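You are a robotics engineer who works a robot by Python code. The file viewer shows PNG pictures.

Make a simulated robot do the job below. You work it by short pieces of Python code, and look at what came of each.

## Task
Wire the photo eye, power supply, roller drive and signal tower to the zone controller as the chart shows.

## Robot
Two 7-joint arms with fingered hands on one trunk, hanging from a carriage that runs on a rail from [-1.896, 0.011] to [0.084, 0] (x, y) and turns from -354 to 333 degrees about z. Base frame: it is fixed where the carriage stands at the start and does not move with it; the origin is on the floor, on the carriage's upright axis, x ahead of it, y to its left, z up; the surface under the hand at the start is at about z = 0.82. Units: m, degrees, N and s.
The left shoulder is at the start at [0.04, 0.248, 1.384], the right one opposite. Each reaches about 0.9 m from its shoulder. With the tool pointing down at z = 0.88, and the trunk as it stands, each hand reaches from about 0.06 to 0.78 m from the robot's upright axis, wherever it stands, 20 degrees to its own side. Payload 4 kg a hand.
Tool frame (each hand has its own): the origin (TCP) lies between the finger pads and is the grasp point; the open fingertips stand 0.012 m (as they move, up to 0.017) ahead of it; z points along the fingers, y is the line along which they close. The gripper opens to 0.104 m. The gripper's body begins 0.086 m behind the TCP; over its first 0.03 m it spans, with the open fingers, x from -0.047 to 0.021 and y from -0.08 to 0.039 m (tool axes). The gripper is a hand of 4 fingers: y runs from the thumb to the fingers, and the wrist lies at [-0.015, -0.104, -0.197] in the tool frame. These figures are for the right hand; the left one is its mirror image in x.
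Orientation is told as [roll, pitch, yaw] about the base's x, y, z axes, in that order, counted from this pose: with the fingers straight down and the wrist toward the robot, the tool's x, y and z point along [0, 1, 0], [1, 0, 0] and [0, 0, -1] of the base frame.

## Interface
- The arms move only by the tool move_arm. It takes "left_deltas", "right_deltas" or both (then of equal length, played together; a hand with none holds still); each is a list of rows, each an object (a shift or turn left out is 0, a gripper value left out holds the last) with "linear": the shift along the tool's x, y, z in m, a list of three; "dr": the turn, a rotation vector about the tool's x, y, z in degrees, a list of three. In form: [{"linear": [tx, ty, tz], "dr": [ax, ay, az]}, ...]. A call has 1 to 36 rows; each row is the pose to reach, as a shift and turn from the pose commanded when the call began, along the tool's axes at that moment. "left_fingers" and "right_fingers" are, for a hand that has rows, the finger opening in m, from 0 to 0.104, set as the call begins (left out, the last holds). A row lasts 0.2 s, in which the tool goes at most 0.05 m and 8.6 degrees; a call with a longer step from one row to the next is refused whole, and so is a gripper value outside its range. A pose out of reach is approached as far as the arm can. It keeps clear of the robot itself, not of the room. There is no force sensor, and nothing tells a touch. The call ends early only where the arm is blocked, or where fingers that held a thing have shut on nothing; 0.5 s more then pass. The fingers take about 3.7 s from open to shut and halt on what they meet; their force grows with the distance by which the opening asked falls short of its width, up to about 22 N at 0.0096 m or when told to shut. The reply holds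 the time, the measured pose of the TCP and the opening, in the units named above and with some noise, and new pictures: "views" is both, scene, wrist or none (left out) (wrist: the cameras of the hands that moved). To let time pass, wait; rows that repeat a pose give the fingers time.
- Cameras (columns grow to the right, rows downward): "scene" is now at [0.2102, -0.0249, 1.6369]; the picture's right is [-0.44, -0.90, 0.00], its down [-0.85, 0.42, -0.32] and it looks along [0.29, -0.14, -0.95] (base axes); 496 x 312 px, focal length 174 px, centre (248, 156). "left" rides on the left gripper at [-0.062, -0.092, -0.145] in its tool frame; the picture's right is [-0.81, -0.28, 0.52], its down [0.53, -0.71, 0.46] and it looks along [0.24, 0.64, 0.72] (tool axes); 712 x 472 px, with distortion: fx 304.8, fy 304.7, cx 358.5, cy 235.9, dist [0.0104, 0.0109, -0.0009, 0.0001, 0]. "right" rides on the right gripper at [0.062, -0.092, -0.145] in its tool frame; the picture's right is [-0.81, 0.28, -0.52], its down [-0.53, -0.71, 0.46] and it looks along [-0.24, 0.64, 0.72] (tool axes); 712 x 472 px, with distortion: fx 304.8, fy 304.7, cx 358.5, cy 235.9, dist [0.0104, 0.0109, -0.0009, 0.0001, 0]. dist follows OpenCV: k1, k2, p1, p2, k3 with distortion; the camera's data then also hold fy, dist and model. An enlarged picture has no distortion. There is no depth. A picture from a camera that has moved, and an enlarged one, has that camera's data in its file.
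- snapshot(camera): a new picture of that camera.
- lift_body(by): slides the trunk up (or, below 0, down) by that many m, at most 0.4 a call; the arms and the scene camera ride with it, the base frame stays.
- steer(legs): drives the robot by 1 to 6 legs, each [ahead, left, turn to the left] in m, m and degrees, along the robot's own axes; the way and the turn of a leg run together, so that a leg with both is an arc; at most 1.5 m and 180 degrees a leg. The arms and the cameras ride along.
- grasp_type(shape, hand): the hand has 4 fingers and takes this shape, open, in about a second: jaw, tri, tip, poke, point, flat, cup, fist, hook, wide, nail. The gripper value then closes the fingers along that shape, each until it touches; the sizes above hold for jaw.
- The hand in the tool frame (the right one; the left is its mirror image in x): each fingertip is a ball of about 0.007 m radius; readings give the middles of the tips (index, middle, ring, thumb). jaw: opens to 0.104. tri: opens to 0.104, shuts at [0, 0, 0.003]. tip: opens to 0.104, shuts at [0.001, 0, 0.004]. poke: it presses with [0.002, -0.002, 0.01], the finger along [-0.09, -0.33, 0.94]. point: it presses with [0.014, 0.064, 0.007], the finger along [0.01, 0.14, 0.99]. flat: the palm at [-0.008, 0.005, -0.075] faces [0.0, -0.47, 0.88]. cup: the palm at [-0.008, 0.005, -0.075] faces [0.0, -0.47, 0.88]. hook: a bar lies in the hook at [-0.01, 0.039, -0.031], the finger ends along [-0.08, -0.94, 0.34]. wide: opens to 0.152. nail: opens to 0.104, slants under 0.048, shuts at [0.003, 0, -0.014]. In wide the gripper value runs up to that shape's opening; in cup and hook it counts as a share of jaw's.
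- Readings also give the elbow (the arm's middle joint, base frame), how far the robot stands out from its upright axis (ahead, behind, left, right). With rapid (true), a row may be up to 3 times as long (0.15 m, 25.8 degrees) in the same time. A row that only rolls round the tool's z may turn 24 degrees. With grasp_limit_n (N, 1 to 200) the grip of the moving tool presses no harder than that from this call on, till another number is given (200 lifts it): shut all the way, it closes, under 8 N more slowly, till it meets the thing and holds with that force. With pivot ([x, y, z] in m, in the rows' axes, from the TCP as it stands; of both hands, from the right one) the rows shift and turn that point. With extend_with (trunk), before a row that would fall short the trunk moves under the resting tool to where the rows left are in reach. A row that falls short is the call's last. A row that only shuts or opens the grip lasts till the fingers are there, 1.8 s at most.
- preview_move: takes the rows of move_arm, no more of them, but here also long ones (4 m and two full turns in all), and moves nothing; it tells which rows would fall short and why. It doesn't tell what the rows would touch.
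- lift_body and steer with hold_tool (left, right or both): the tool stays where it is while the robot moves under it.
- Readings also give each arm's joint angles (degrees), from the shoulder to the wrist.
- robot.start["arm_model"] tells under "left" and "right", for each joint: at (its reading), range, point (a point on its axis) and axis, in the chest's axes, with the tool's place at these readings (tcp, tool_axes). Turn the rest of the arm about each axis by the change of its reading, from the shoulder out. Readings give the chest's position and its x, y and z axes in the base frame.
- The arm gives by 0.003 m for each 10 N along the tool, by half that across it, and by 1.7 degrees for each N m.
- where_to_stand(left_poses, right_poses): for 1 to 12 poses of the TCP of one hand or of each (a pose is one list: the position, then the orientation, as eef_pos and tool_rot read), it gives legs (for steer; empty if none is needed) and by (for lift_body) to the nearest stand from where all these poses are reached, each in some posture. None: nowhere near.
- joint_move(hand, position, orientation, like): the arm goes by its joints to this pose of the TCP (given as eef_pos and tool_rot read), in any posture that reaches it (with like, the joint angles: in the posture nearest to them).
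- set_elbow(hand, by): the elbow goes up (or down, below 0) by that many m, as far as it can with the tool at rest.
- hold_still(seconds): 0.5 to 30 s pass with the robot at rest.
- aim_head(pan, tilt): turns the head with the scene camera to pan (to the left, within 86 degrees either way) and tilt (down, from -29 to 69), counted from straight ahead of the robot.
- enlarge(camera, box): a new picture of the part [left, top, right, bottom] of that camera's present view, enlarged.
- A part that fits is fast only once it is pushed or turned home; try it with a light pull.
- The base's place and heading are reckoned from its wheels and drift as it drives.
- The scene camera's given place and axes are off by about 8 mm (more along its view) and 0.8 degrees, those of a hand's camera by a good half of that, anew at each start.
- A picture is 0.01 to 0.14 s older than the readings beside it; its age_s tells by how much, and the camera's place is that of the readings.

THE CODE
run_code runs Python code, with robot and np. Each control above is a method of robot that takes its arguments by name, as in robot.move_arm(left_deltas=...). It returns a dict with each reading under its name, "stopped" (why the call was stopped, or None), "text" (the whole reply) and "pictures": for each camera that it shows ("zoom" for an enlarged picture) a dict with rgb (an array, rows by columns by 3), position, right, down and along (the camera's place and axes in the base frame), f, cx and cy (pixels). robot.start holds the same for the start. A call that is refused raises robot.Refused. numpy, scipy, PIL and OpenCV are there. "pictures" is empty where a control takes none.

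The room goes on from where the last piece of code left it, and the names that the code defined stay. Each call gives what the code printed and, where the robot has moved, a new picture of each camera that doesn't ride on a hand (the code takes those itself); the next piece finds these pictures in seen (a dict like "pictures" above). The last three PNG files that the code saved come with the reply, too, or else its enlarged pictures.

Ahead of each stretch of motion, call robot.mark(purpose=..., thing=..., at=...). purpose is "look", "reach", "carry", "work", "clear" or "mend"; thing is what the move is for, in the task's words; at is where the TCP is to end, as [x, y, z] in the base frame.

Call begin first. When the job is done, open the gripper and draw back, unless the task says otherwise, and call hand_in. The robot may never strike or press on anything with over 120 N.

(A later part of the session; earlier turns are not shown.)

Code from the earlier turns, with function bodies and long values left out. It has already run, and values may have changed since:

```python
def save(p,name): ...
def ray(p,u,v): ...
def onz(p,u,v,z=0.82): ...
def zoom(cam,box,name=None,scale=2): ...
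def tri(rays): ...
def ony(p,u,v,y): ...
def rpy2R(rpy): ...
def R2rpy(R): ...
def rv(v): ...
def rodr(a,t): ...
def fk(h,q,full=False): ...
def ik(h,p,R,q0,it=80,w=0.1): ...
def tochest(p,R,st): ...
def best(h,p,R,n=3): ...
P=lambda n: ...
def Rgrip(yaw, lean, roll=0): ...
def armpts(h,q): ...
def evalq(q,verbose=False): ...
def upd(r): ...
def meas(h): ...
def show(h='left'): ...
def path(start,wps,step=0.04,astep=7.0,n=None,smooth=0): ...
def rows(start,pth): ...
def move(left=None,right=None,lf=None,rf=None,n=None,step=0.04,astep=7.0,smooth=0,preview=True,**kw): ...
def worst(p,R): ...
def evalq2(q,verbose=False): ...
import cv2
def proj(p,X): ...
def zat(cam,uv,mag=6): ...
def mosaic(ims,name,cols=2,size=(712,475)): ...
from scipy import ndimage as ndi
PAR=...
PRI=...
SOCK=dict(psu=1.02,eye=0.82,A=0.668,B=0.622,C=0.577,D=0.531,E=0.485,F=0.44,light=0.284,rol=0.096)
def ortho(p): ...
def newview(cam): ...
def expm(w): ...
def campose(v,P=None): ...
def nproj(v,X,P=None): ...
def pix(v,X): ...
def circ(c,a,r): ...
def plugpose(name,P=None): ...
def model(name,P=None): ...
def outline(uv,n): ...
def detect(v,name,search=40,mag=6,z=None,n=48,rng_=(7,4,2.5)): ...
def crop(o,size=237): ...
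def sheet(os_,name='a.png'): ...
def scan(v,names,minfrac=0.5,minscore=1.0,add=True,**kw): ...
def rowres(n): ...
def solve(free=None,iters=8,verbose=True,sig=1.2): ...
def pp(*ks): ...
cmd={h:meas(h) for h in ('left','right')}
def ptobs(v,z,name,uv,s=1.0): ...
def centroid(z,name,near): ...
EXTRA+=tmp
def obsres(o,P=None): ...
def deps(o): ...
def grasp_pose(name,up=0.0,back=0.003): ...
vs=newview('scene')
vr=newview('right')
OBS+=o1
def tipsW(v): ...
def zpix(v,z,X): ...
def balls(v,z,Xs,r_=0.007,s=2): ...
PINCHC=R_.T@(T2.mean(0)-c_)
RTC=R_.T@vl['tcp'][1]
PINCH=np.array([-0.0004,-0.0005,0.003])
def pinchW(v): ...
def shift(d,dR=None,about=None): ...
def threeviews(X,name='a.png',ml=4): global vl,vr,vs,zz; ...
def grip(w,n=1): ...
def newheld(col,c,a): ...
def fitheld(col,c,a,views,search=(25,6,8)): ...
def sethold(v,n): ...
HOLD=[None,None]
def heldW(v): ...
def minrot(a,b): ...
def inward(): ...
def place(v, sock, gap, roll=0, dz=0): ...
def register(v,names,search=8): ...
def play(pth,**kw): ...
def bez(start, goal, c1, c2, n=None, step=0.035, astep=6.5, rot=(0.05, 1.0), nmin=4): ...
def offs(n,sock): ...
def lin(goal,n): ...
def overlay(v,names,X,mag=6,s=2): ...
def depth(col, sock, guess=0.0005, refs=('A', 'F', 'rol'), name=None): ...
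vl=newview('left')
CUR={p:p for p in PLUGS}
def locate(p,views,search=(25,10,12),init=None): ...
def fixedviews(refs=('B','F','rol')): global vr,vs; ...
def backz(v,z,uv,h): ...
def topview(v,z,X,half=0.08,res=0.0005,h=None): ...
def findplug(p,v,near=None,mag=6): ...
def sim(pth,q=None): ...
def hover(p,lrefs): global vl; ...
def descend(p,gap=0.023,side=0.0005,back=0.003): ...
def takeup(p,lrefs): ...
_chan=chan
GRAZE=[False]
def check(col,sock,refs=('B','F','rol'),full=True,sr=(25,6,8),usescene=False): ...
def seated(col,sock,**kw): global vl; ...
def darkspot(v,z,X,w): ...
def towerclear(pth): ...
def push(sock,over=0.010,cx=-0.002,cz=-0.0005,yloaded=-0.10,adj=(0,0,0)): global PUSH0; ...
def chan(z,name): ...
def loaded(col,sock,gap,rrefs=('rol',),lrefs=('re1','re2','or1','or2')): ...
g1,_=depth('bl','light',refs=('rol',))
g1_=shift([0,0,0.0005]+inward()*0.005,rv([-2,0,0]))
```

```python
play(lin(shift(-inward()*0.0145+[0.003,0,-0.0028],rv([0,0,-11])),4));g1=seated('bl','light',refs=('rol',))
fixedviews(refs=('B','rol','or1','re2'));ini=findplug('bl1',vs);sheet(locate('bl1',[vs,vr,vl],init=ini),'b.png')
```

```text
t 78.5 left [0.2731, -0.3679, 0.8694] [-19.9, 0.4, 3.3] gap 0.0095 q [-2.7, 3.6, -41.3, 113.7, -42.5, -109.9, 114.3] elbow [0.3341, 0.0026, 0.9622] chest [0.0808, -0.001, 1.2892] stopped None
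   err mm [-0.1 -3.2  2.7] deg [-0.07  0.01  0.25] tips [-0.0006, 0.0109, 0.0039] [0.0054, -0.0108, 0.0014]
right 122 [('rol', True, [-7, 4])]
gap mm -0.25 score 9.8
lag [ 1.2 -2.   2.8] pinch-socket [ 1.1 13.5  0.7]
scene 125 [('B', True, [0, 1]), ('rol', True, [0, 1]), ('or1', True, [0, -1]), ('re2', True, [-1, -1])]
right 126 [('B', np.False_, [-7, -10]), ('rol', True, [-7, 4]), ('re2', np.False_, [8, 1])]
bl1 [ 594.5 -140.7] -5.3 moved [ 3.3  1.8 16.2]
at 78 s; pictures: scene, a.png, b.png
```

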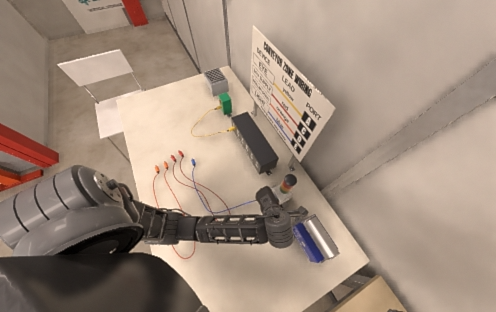

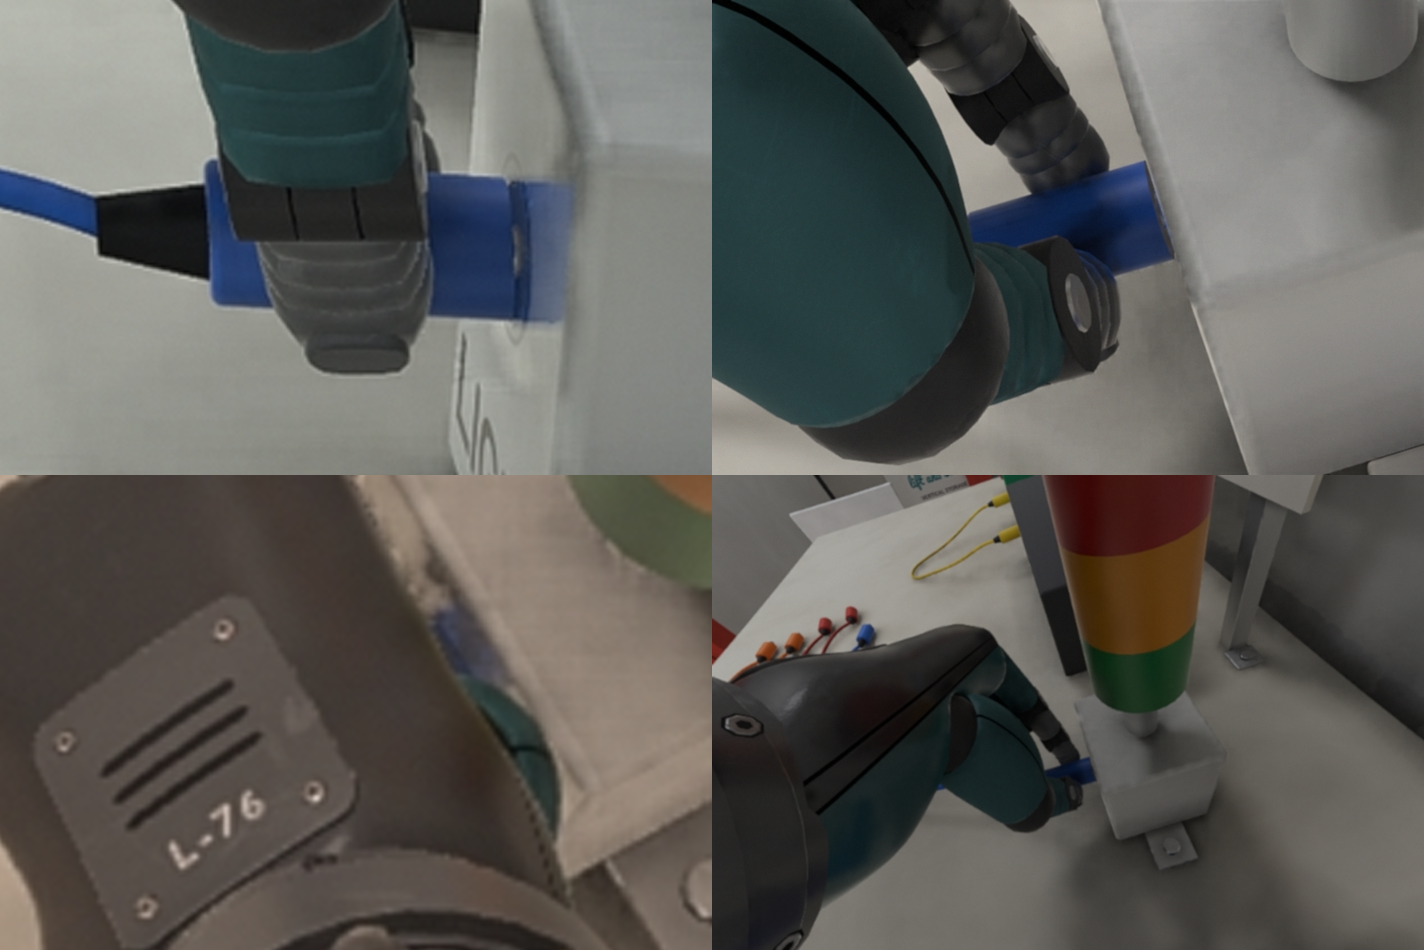

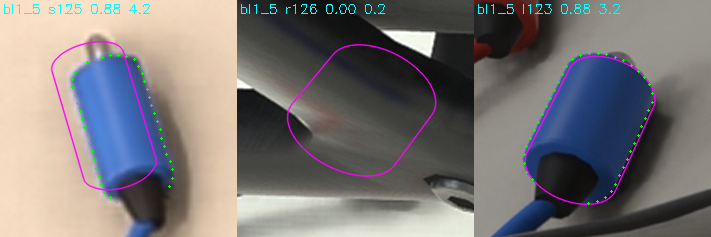

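```python
play(lin(shift(inward()*0.007+[-0.001,0,0.001],rv([0,0,4])),2));g1=seated('bl','light',refs=('rol',))
```

```text
t 79.3 left [0.2727, -0.371, 0.868] [-19.4, 0.4, 7.3] gap 0.0089 q [-1.6, 1.2, -40.5, 111.3, -43.8, -112.0, 116.1] elbow [0.3229, -0.0053, 0.9655] chest [0.0812, 0.0002, 1.2898] stopped None
   err mm [0.6 0.7 0.3] deg [0.43 0.06 0.24] tips [-0.0006, 0.0109, 0.0039] [0.007, -0.0107, 0.0006]
right 127 [('rol', True, [-3, -5])]
gap mm -0.30 score 13.2
lag [0.8 2.4 1.8] pinch-socket [-0.4 10.9  0.8]
at 79 s; pictures: scene, a.png
```

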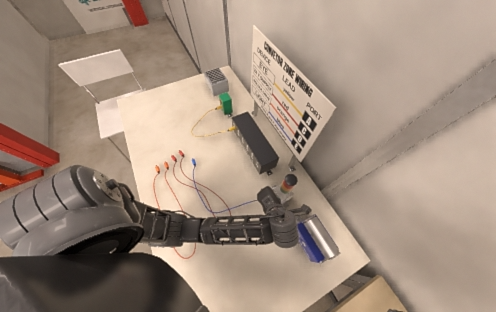

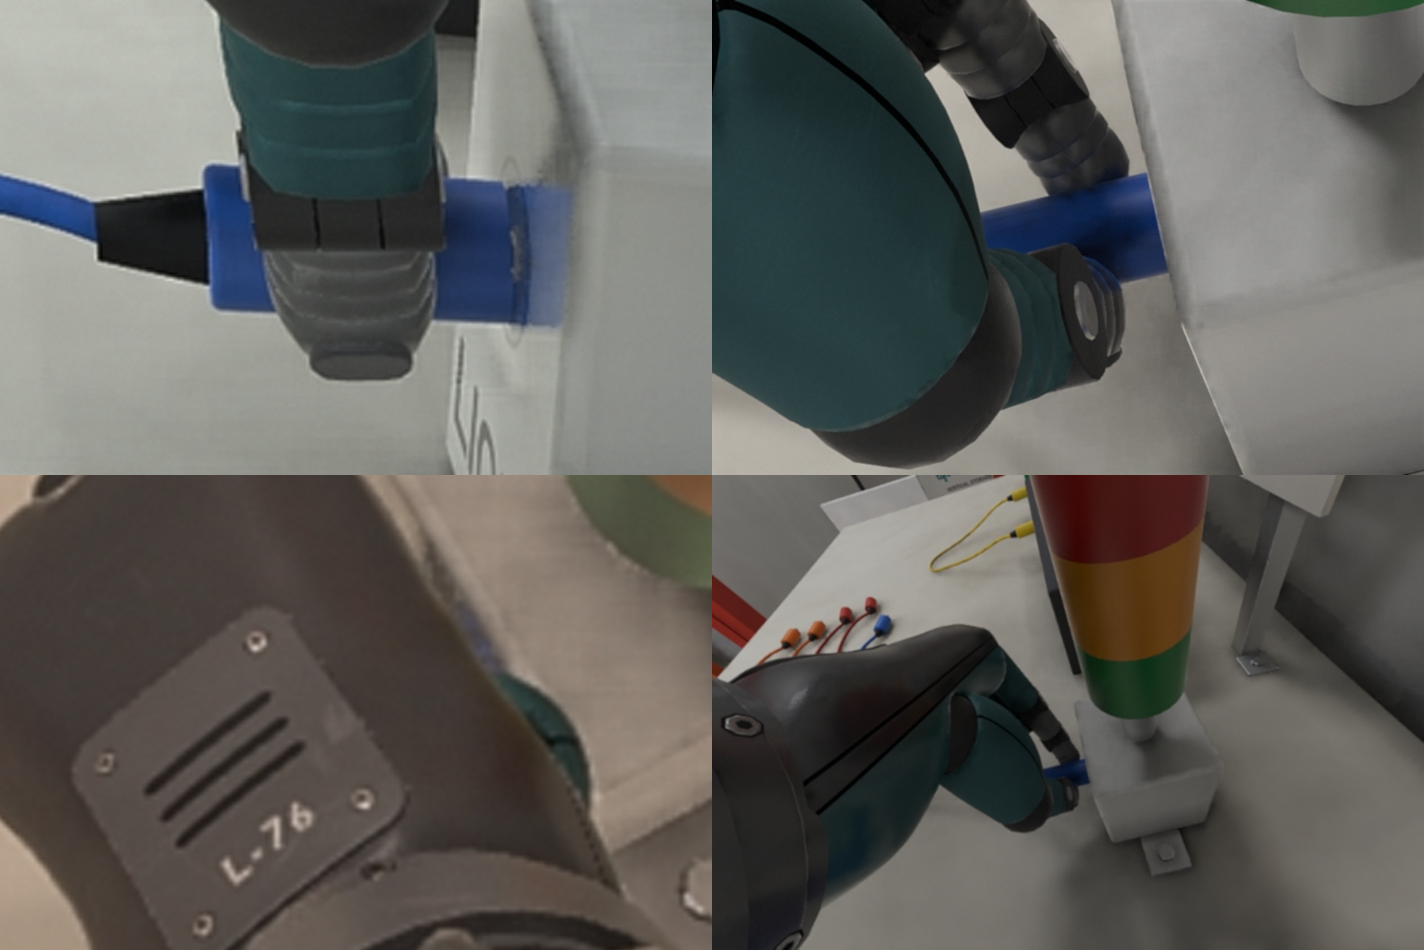

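```python
def release(thing,back=0.0,w=0.024):
    robot.mark(purpose='clear',thing=thing,at=(cmd['left'][0]+[0,0.02,0.04]).round(3).tolist())
    if back: gA=shift([0,back,0]);play([gA]*5,left_fingers=w)
    else: grip(w)
g=grasp_pose(CUR['bl1'],0.035);print(g[0],R2rpy(g[1]))
st_=shift([0,0.004,0]);pth=bez(st_,g,[0,0.07,0.11],[0,0,0.05],rot=(0.2,1),astep=7.5);sim(pth);towerclear(pth)
t=robot.preview_move(left_deltas=rows(cmd['left'],pth+[grasp_pose(CUR['bl1'])]))['text'];print(t)
if t.startswith('every'):
    release('blue lead at the signal tower',0.004)
    robot.mark(purpose='reach',thing='blue lead, second plug',at=grasp_pose(CUR['bl1'])[0].round(3).tolist())
    play(pth)
    hover('bl1',['re1','re2','or1','or2'])
    g1,i1=depth('bl','light',refs=('C','F','rol'));mosaic([vl['pic'],i1],'a.png')
```

```text
[ 0.59013333 -0.1397658   0.86632321] [-20.           0.          84.72810666]
sim q [  -6.  -17.   29.  121.  -56. -111.  120.] err 0.0000 margin 1 elbow z 0.964
tower clearance 0.033
left hand would fall short: row 12, 13, 14, 15, 16, 17 (row 12: the arm would meet the robot's body; short by 0.028 m and 6.0 degrees; another posture of the arm reaches the last pose; with extend_with the robot looks for a place from which the rows are in reach)
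left fingertips at the last pose, as now bent (base frame): [[0.593, -0.13, 0.829], [0.561, -0.14, 0.884], [0.543, -0.141, 0.886], [0.583, -0.151, 0.829]]
at 79 s; pictures: scene
```

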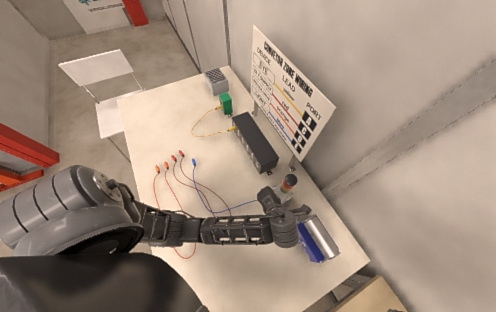

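```python
def gp(name,up,lean,roll=0,dyaw=0,back=0.003):
    c,a=plugpose(name);yaw=(np.degrees(np.arctan2(a[1],a[0]))+90+180)%360-180
    R=Rgrip(yaw+dyaw,lean,roll);return c-a*back+[0,0,up]-R@PINCH,R
for p in ('bl1','re2','or2'):
    for lean,roll in ((20,0),(24,0),(27,0)):
        g=gp(CUR[p],0.03,lean,roll);pth=bez(st_,g,[0,0.06,0.08],[0,0,0.02],rot=(0.2,1),astep=7.5)
        print(p,lean,roll,len(pth),robot.preview_move(left_deltas=rows(cmd['left'],pth+[gp(CUR[p],0,lean,roll)]))['text'].split('\n')[0]);sim(pth)
PP=lambda g:list(g[0].round(4))+list(R2rpy(g[1]).round(1))
print(robot.where_to_stand(left_poses=[[float(x) for x in PP(gp(CUR[p],u,20))] for p in ('bl1','re1','re2','or1','or2') for u in (0,0.04)])['text'])
```

```text
bl1 20 0 17 left hand would fall short: row 15, 16, 17 (row 15: the arm would meet the robot's body; short by 0.029 m and 7.0 degrees; another posture of the arm reaches the last pose; with extend_with the robot looks for a place from which the rows are in reach)
sim q [  -7.  -16.   28.  120.  -54. -112.  121.] err 0.0000 margin 2 elbow z 0.964
bl1 24 0 17 every row is in reach
sim q [ -10.  -15.   25.  121.  -55. -110.  126.] err 0.0000 margin 3 elbow z 0.964
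bl1 27 0 17 every row is in reach
sim q [ -11.  -15.   24.  121.  -56. -109.  129.] err 0.0000 margin 3 elbow z 0.964
re2 20 0 20 left hand would fall short: row 14, 15, 16, 17, 18, 19, 20, 21 (row 14: the arm would meet the robot's body; short by 0.011 m and 3.0 degrees; another posture of the arm reaches the last pose; with extend_with the robot looks for a place from which the rows are in reach)
sim q [   7.  -12.   46.  111.  -58. -113.  123.] err 0.0000 margin 1 elbow z 0.964
re2 24 0 20 every row is in reach
sim q [   5.  -13.   43.  111.  -58. -112.  127.] err 0.0000 margin 2 elbow z 0.964
re2 27 0 20 every row is in reach
sim q [   3.  -13.   41.  111.  -58. -111.  130.] err 0.0000 margin 3 elbow z 0.964
or2 20 0 19 every row is in reach
sim q [ -16.  -13.   41.  126.  -42. -110.  120.] err 0.0000 margin 3 elbow z 0.964
or2 24 0 19 every row is in reach
sim q [ -19.  -13.   38.  127.  -43. -108.  124.] err 0.0000 margin 3 elbow z 0.964
or2 27 0 19 every row is in reach
sim q [ -21.  -13.   36.  127.  -44. -106.  128.] err 0.0000 margin 3 elbow z 0.964
legs: []
by: 0.0
at 79 s; pictures: scene
```

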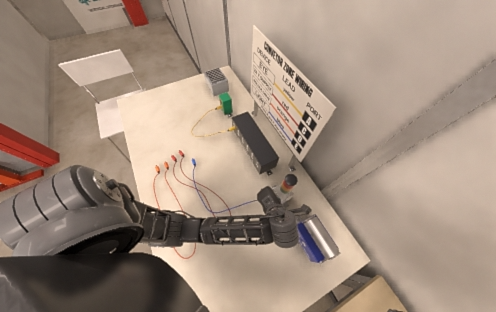

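```python
LEAN=24
g=grasp_pose(CUR['bl1'],0.03)
release('blue lead at the signal tower',0.004)
pth=bez(cmd['left'],g,[0,0.06,0.08],[0,0,0.02],rot=(0.2,1),astep=7.5);towerclear(pth);print(np.array([p for p,R in pth]).round(3))
robot.mark(purpose='reach',thing='blue lead, second plug',at=grasp_pose(CUR['bl1'])[0].round(3).tolist())
play(pth)
hover('bl1',['re1','re2','or1','or2'])
g1,i1=depth('bl','light',refs=('C','F','rol'));mosaic([vl['pic'],i1],'a.png')
```

```text
t 80.8 left [0.2728, -0.3705, 0.8681] [-19.7, 0.5, 7.2] gap 0.0258 q [-2.0, 1.4, -40.6, 111.7, -43.9, -111.7, 116.2] elbow [0.3233, -0.0005, 0.9627] chest [0.0807, -0.001, 1.2888] stopped None
   err mm [ 0.7 -2.8  0.4] deg [0.12 0.13 0.14] tips [-0.0006, 0.0191, 0.0033] [0.0, -0.0199, 0.0034]
tower clearance 0.033
[[ 0.273 -0.362  0.875]
 [ 0.279 -0.349  0.886]
 [ 0.296 -0.33   0.896]
 [ 0.316 -0.312  0.902]
 [ 0.337 -0.295  0.905]
 [ 0.36  -0.278  0.906]
 [ 0.382 -0.263  0.906]
 [ 0.405 -0.248  0.904]
 [ 0.428 -0.233  0.902]
 [ 0.452 -0.218  0.899]
 [ 0.475 -0.204  0.896]
 [ 0.499 -0.191  0.891]
 [ 0.522 -0.177  0.886]
 [ 0.546 -0.164  0.881]
 [ 0.569 -0.151  0.873]
 [ 0.584 -0.143  0.867]
 [ 0.59  -0.14   0.861]]
t 84.6 left [0.5893, -0.1432, 0.8626] [-23.7, 0.2, 84.9] gap 0.0257 q [-11.9, -9.8, 21.9, 121.0, -49.7, -115.2, 129.2] elbow [0.2799, 0.0406, 0.9684] chest [0.0808, -0.0013, 1.2886] stopped None
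   err mm [-0.7 -3.5  1.4] deg [-0.17  0.32  0.17] tips [-0.0006, 0.0191, 0.0033] [0.0, -0.0199, 0.0034]
scene 131 [('B', True, [-1, 0]), ('F', True, [-1, 0]), ('rol', True, [-1, 0])]
right 132 [('B', True, [0, 1]), ('F', True, [-1, 1]), ('rol', True, [-2, 3])]
left 130 [('re1', True, [-4, -9]), ('re2', True, [-3, -9]), ('or1', True, [-4, -10]), ('or2', True, [-4, -10])]
bl1 [ 590.  -143.1] -5.3 moved [-4.5 -2.5 -0. ]
pinch-plug in plug axes mm [ 0.3  1.7 30.2] [ 0.6  0.6  1.  -2.5  0.2  0.3]
right 133 [('C', True, [-1, 1]), ('F', True, [-1, 1]), ('rol', True, [-2, 3])]
gap mm 0.05 score 15.4
at 85 s; pictures: scene, b.png, a.png
```

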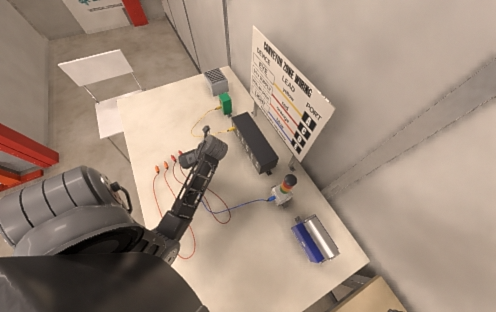

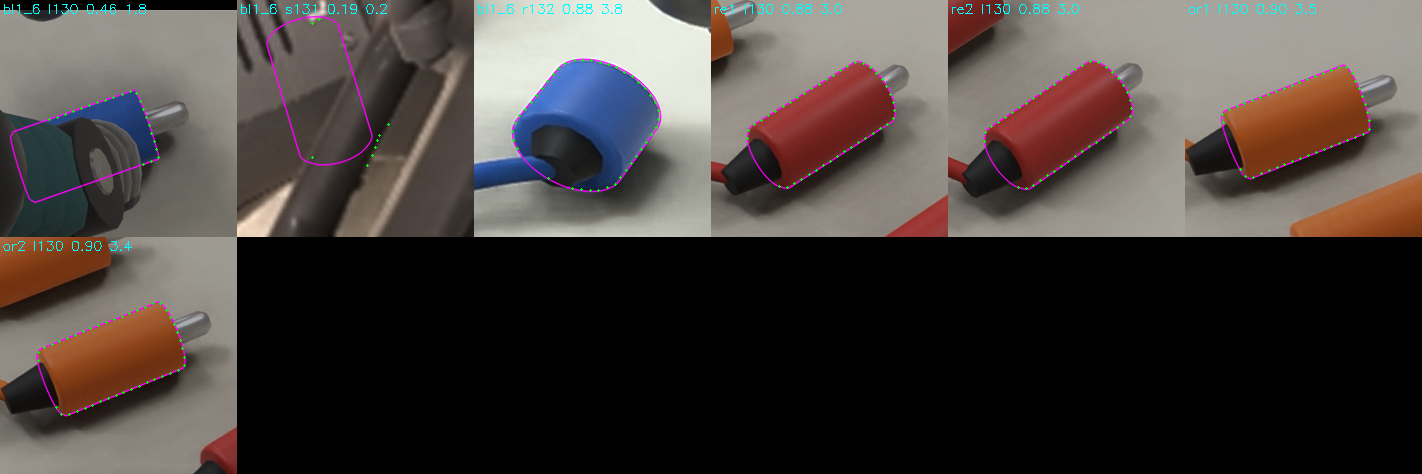

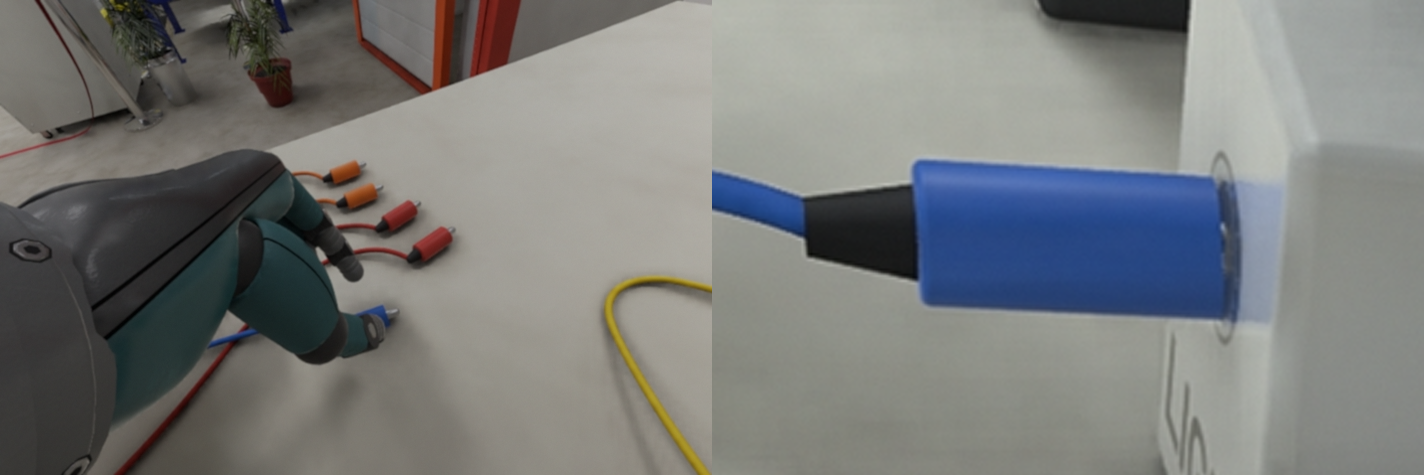

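```python
def descend(p,gap=0.023,side=0.0007,back=0.004,dz=-0.0005):
    c,a=plugpose(CUR[p]);Rg=grasp_pose(CUR[p])[1];dR=Rg@cmd['left'][1].T
    d=c-back*a+[0,0,dz]+side*Rg[:,1]-pinchW(vl);print('descend',(d*1000).round(1))
    g=shift(d,dR);p0_=cmd['left'][0];pth=[(p0_+(g[0]-p0_)*[f,f,h],g[1]) for f,h in ((0.7,0.25),(1,0.58),(1,0.87),(1,1))]
    play(pth,left_fingers=gap)
def sethold(v,n):
    c,R=campose(v);pc,pa=plugpose(n);HOLD[:]=[R.T@(pc-c),R.T@pa]
    d=RTC.T@(HOLD[0]-PINCHC);a=RTC.T@HOLD[1];print('plug from pinch mm: ahead %.1f side %.1f below %.1f'%(d@a*1000,d[1]*1000,d@np.cross([0,1,0],a)*1000),'axis',a.round(3))
descend('bl1');takeup('bl1',['re1','re2','or1','or2'])
```

```text
descend [ -4.4  -0.6 -30.7]
t 85.9 left [0.5844, -0.1402, 0.8323] [-23.9, 0.0, 85.0] gap 0.0212 q [-14.8, -5.8, 18.6, 117.1, -43.8, -115.1, 137.1] elbow [0.2982, 0.0608, 0.9673] chest [0.0808, -0.0011, 1.2886] stopped None
   err mm [-1.2  0.1  1.8] deg [0.01 0.1  0.19] tips [0.0003, 0.0181, 0.0033] [-0.0002, -0.0191, 0.0035]
t 87.3 left [0.5851, -0.142, 0.8329] [-23.9, 0.1, 85.0] gap 0.0089 q [-14.8, -5.8, 18.6, 117.0, -43.8, -115.0, 137.1] elbow [0.2974, 0.0587, 0.9689] chest [0.0808, -0.0011, 1.2885] stopped None
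[[-0.003, 0.0097, 0.0043], [0.0085, -0.0036, -0.0516], [0.0254, -0.0067, -0.0599], [0.0003, -0.0137, 0.003]]
left 134 [('re1', True, [3, 5]), ('re2', True, [5, 6]), ('or1', True, [3, 2]), ('or2', True, [2, 4])]
scene 135 [('B', True, [0, 1]), ('F', True, [0, 1]), ('rol', True, [0, 1])]
right 136 [('B', True, [0, 1]), ('F', True, [-1, 1]), ('rol', True, [-2, 2])]
blH24 [ 590.3 -144.7  828.7] [-9.7  0.1] +- [0.1 0.1 0.1] [0.4 0.5]
plug from pinch mm: ahead 4.6 side -2.4 below -0.0 axis [-0.911 -0.081  0.404]
at 87 s; pictures: scene, a.png, b.png
```

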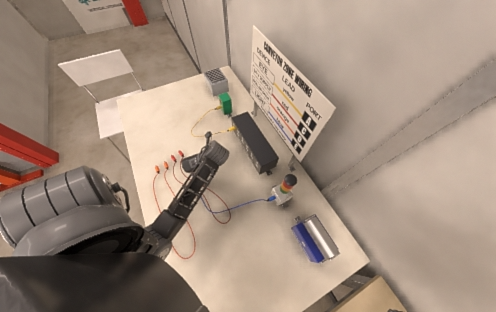

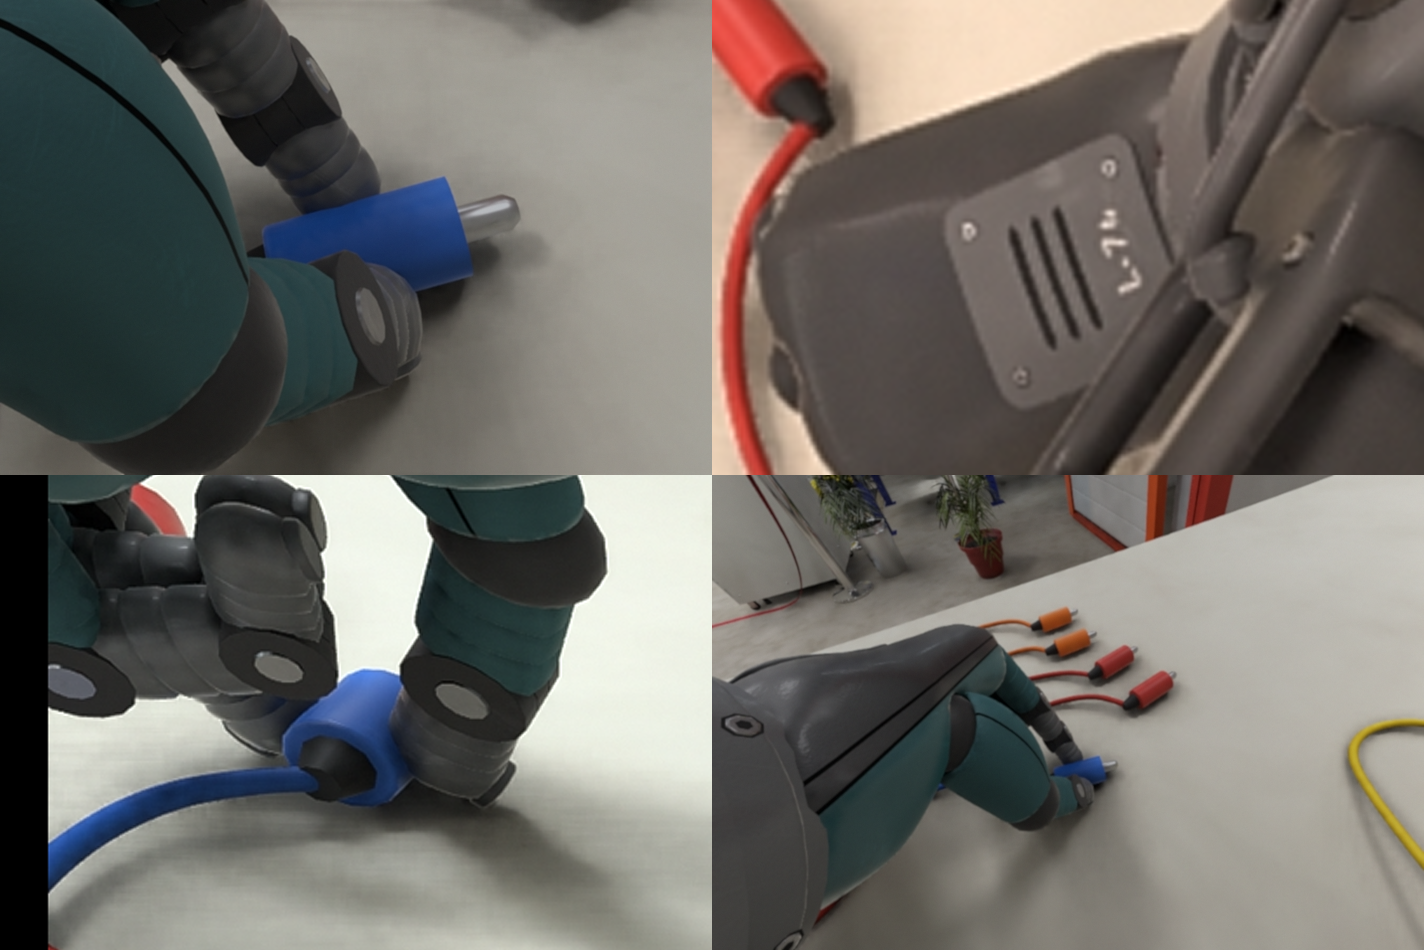

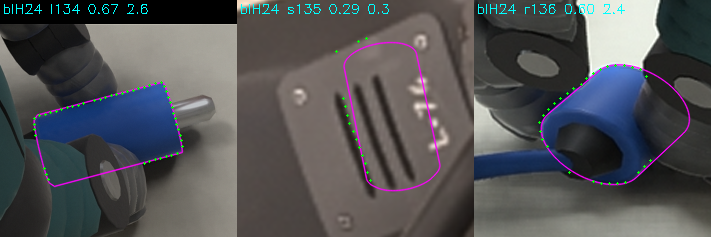

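```python
THING='blue lead into port E'
g=place(vl,'E',0.020);print(g[0],R2rpy(g[1]))
pth=bez(cmd['left'],g,[0,-0.03,0.06],[0.01,0.08,0.0],astep=7.5,rot=(0.02,0.92));sim(pth);assert towerclear(pth)>0.02
robot.mark(purpose='carry',thing=THING,at=place(vl,'E',0)[0].round(3).tolist())
play(pth)
n=check('bl','E',refs=('F','rol','re2'))
def gapzoom(v,socks,name='c.png'):
    ims=[]
    for s in socks:
        X=PAR[s]+[0,0.008,0];z=zat(v['cam'],pix(v,X)[0]);cc=zpix(v,z,X)[0];k=712/(0.06*z['f']/((X-campose(v)[0])@campose(v)[1][:,2]))
        ims.append(cv2.warpAffine(np.asarray(z['rgb']).astype('uint8'),np.array([[k,0,356-k*cc[0]],[0,k,237-k*cc[1]]]),(712,475),flags=cv2.INTER_CUBIC))
    mosaic(ims,name)
gapzoom(vl,['A','eye'])
```

```text
[ 0.47685992 -0.34191739  0.86822893] [-2.39130013e+01 -6.80757713e-03  4.08860378e+00]
sim q [-18.   4.  -6. 125. -35. -84.  94.] err 0.0000 margin 1 elbow z 0.968
tower clearance 0.079
t 90.8 left [0.476, -0.3429, 0.8695] [-23.8, 0.0, 4.4] gap 0.0088 q [-16.0, 16.1, -11.7, 125.1, -28.5, -90.2, 103.6] elbow [0.3998, 0.0865, 0.9807] chest [0.0807, -0.001, 1.2886] stopped None
   err mm [-0.9 -1.   1.3] deg [0.11 0.02 0.31] tips [-0.0016, 0.0106, 0.004] [-0.0003, -0.0141, 0.0016]
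left 137 [('E', True, [-4, 2]), ('C', True, [-5, 2]), ('D', True, [-4, 4]), ('F', True, [-6, 2])]
scene 138 [('F', True, [0, 1]), ('rol', True, [-1, 0]), ('re2', True, [-1, -1])]
right 139 [('F', True, [-1, 1]), ('rol', True, [-2, 2]), ('re2', True, [0, 1])]
blH25 [ 476.3 -348.5  866.2] [-82.9   0.3] +- [0.1 0.1 0.1] [0.5 0.7]
plug from pinch mm: ahead 4.3 side -2.1 below 0.2 axis [-0.915  0.049  0.401]
pin tip off-axis mm x 6.03 z -0.02; face gap 20.62; yaw 7.5 pitch 0.3
pinch [ 478.  -343.9  866.4] lag [ 1.6 -0.4  0.7]
at 91 s; pictures: scene, a.png, b.png, c.png
```

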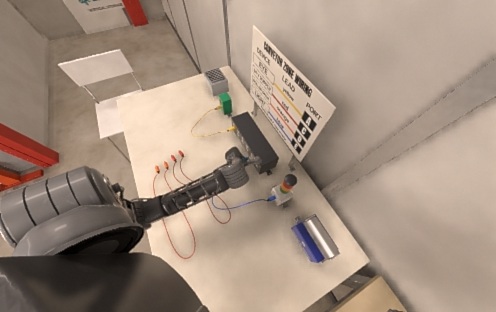

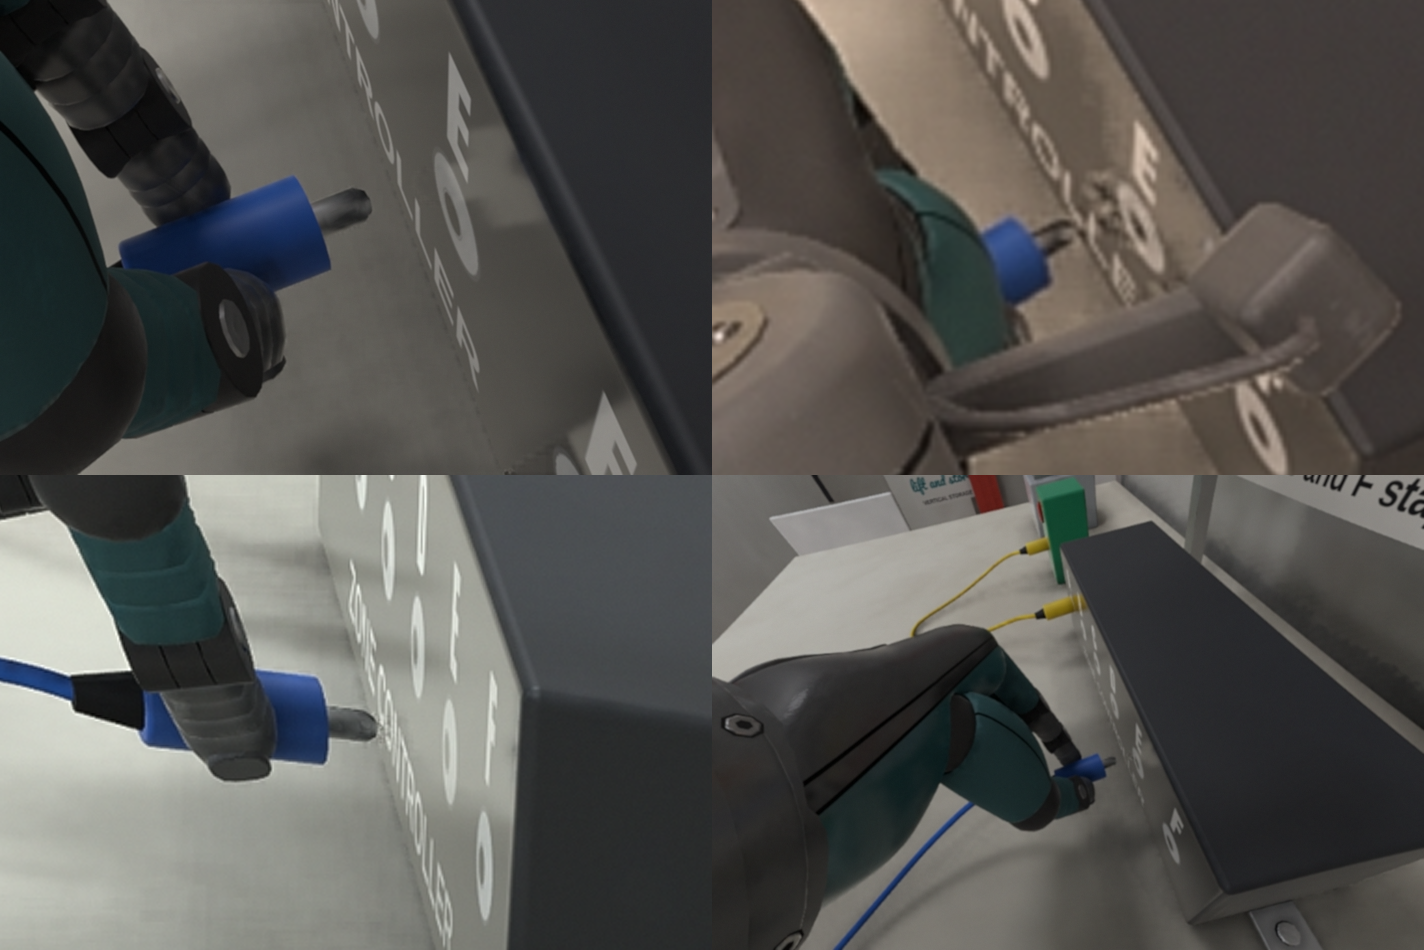

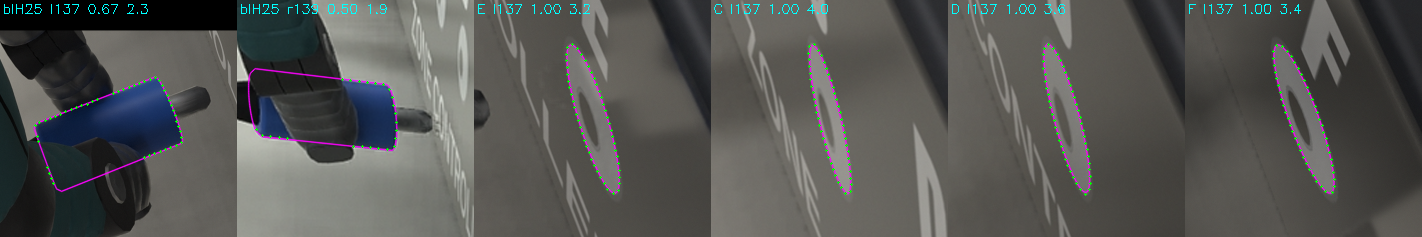

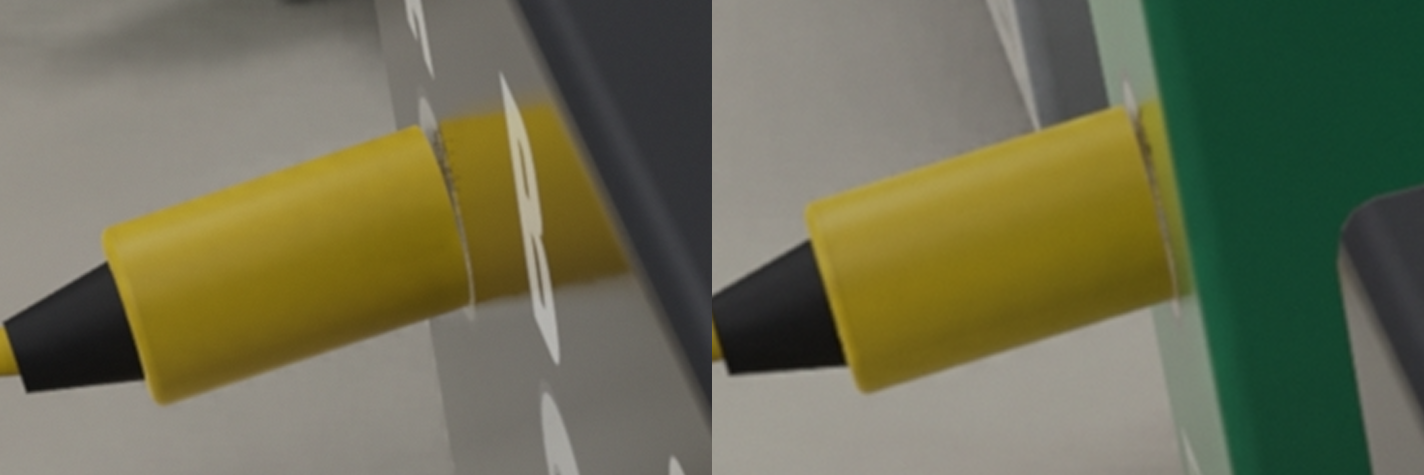

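```python
play(lin(place(vl,'E',0.0108),3))
n=check('bl','E',refs=('F','rol','re2'))
```

```text
t 91.9 left [0.4756, -0.3536, 0.8696] [-23.7, 0.0, -3.4] gap 0.0088 q [-16.4, 19.0, -11.1, 125.3, -23.8, -85.5, 99.1] elbow [0.4181, 0.0904, 0.9857] chest [0.0806, -0.001, 1.2886] stopped None
   err mm [ 0.9 -1.7  1.2] deg [-0.06 -0.    0.01] tips [-0.0016, 0.0106, 0.004] [-0.0003, -0.0141, 0.0016]
left 140 [('E', True, [-8, -2]), ('C', True, [-9, -2]), ('D', True, [-8, 1]), ('F', True, [-12, -2])]
scene 141 [('F', True, [0, 1]), ('rol', True, [0, 1]), ('re2', True, [-1, -1])]
right 142 [('F', True, [-1, 1]), ('rol', True, [-2, 2]), ('re2', True, [0, 1])]
blH26 [ 473.9 -359.1  865.6] [-91.    0.5] +- [0.1 0.1 0.1] [0.4 0.6]
plug from pinch mm: ahead 4.4 side -2.0 below 0.3 axis [-0.918  0.043  0.395]
pin tip off-axis mm x 0.31 z -0.51; face gap 9.94; yaw -0.6 pitch 0.5
pinch [ 476.2 -354.7  865.9] lag [ 2.1 -1.2  0.1]
at 92 s; pictures: scene, a.png, b.png
```

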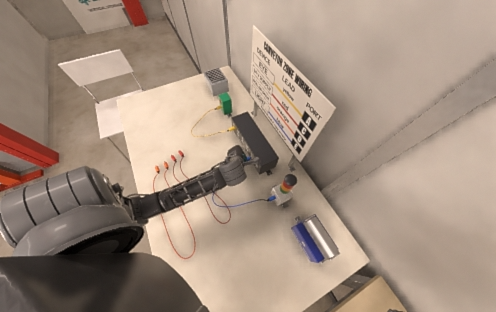

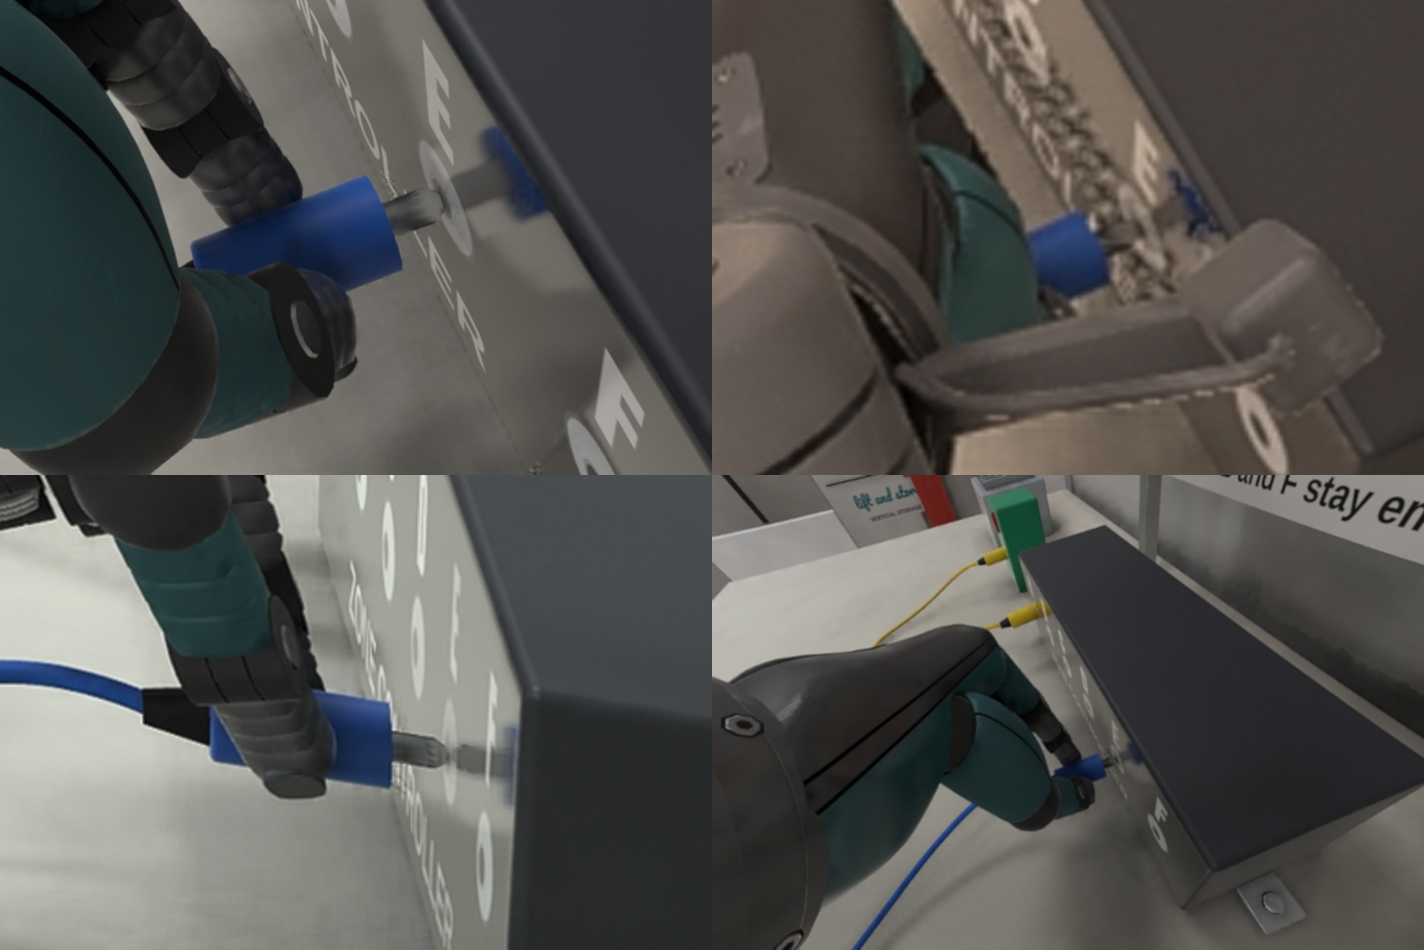

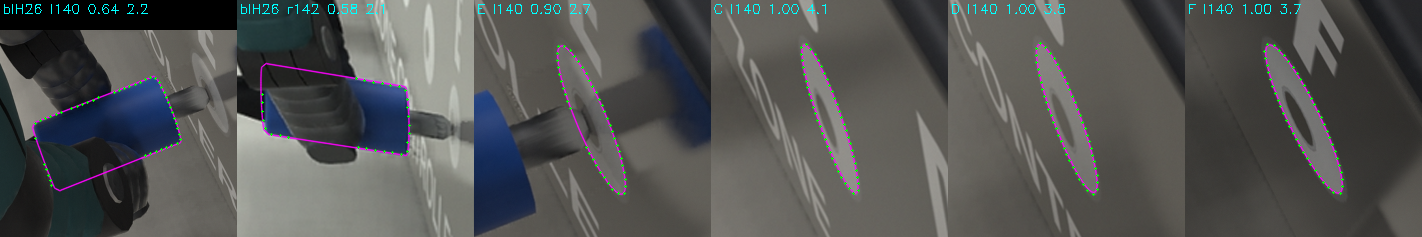

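```python
def push(sock,over=0.010,cx=-0.0035,cz=0.001,yloaded=-0.17,adj=(0,0,0)):
    global PUSH0,UNDO
    dy=np.degrees((RTC.T@HOLD[1])[1]-yloaded)
    pth=[place(vl,sock,0.0088),place(vl,sock,0.006)];pth=[(p+np.array(adj),R) for p,R in pth];b=pth[-1];L=0.006+over;k=int(np.ceil(L/0.0028));PUSH0=place(vl,sock,0.0003)
    up=np.cross(inward(),b[1][:,1]);up/=np.linalg.norm(up)
    for i in range(1,k+1):
        f=i/k;ld=np.clip((f*L-0.0005)/0.010,0,1);dR=rv(up*dy*ld);about=b[0]+b[1]@PINCH
        pth.append((about+dR@(b[0]-about)+inward()*L*f+np.array([cx,0,cz])*ld,dR@b[1]))
    robot.mark(purpose='work',thing=THING,at=PUSH0[0].round(3).tolist());UNDO=(-np.array([cx,0,cz]),-up*dy)
    play(pth)
push('E',over=0.009,cx=-0.0035,cz=0.0015);g1=seated('bl','E',refs=('F','rol','re2'))
```

```text
t 93.7 left [0.4731, -0.3652, 0.8723] [-22.5, 0.0, 9.4] gap 0.0075 q [-9.0, 12.2, -13.8, 119.9, -31.8, -96.0, 104.7] elbow [0.387, 0.0458, 0.9703] chest [0.0807, 0.0005, 1.2893] stopped None
   err mm [3.  5.6 1.6] deg [ 0.6   0.07 -0.01] tips [-0.0011, 0.0101, 0.0039] [0.0038, -0.0106, 0.0019]
right 143 [('F', True, [-5, -4]), ('rol', True, [-6, -3]), ('re2', True, [-8, -4])]
gap mm 3.50 score 11.9
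lag [3.1 6.3 1.8] pinch-socket [-0.2 16.9  3.5]
at 94 s; pictures: scene, a.png
```

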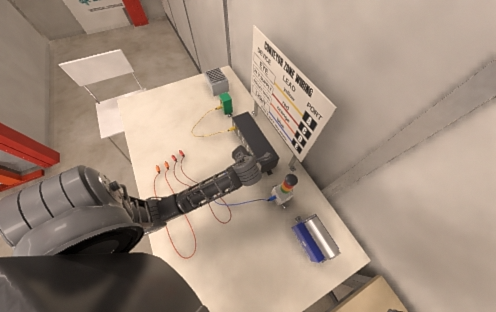

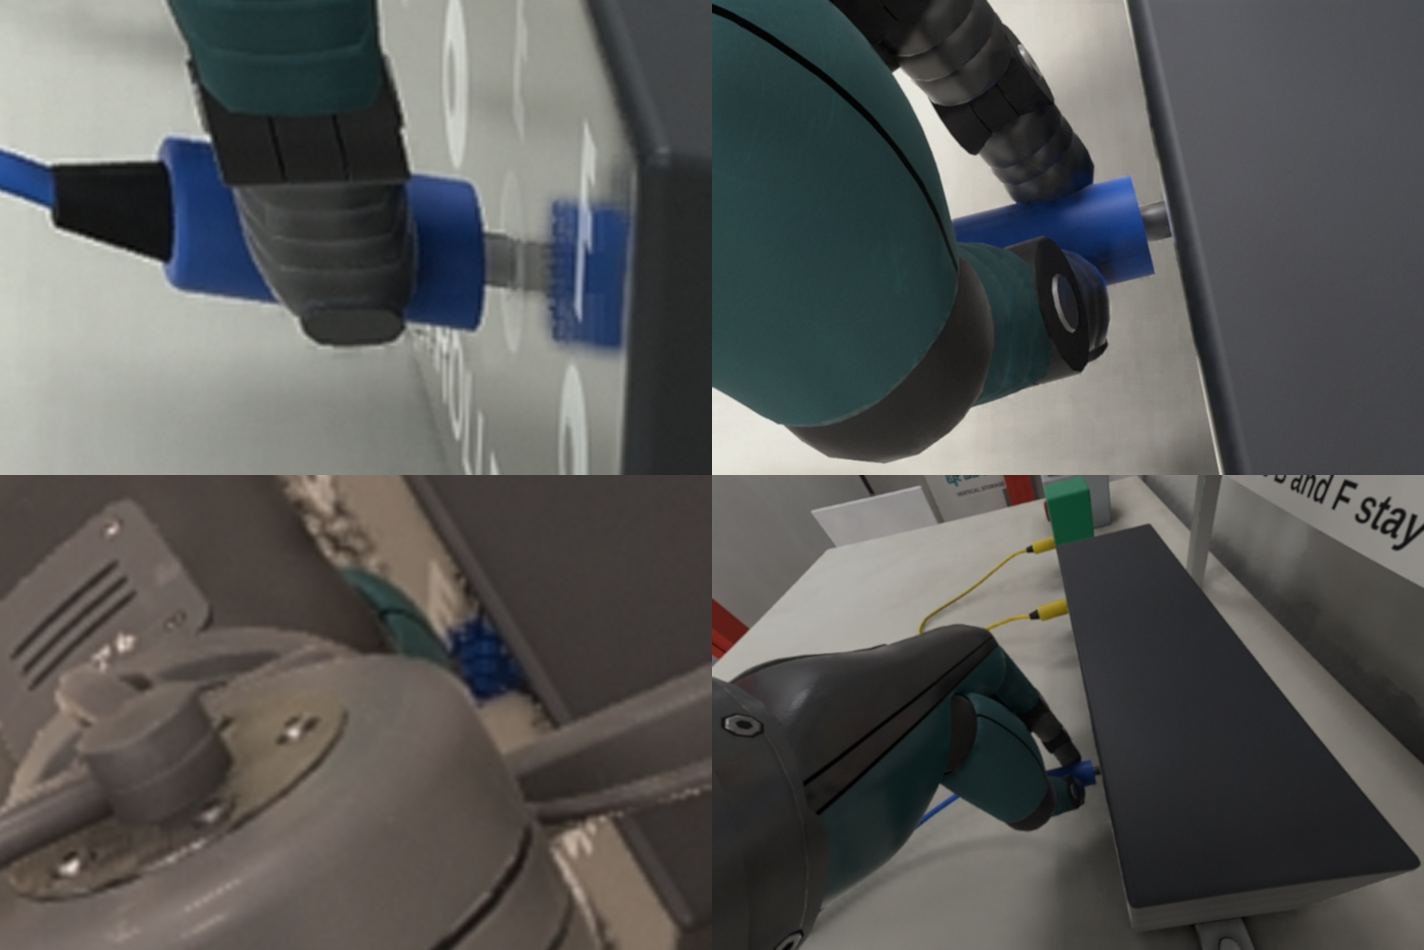

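```python
for s,col in (('A','ye'),('eye','ye'),('light','bl')):
    nm=col+'S'+s;PAR[nm]=np.r_[PAR[s]-inward()*0.0142,np.arctan2(inward()[1],inward()[0]),0];PRI[nm]=(PAR[nm].copy(),np.r_[[0.0005]*3,0.02,0.02])
n=loaded('bl','E',0.004,rrefs=('F','rol','re2'),lrefs=())
```

```text
right 148 [('F', True, [-5, -4]), ('rol', True, [-6, -3]), ('re2', True, [-8, -4])]
left 146 []
blH27 [ 471.5 -365.2  866.9] [-89.6   0.5] +- [0.1 0.1 0.2] [0.4 0.5]
pin tip off-axis mm x -0.03 z 0.08; face gap 3.56; yaw 0.6 pitch 0.6
plug from pinch mm: ahead -1.0 side -0.6 below 4.2 axis [-0.915 -0.161  0.369]
plug [-0.2 17.6 -0.2] pinch [ 0.5 16.6  4.1] lag [3.9 6.  2.4]
at 94 s; pictures: a.png, b.png
```

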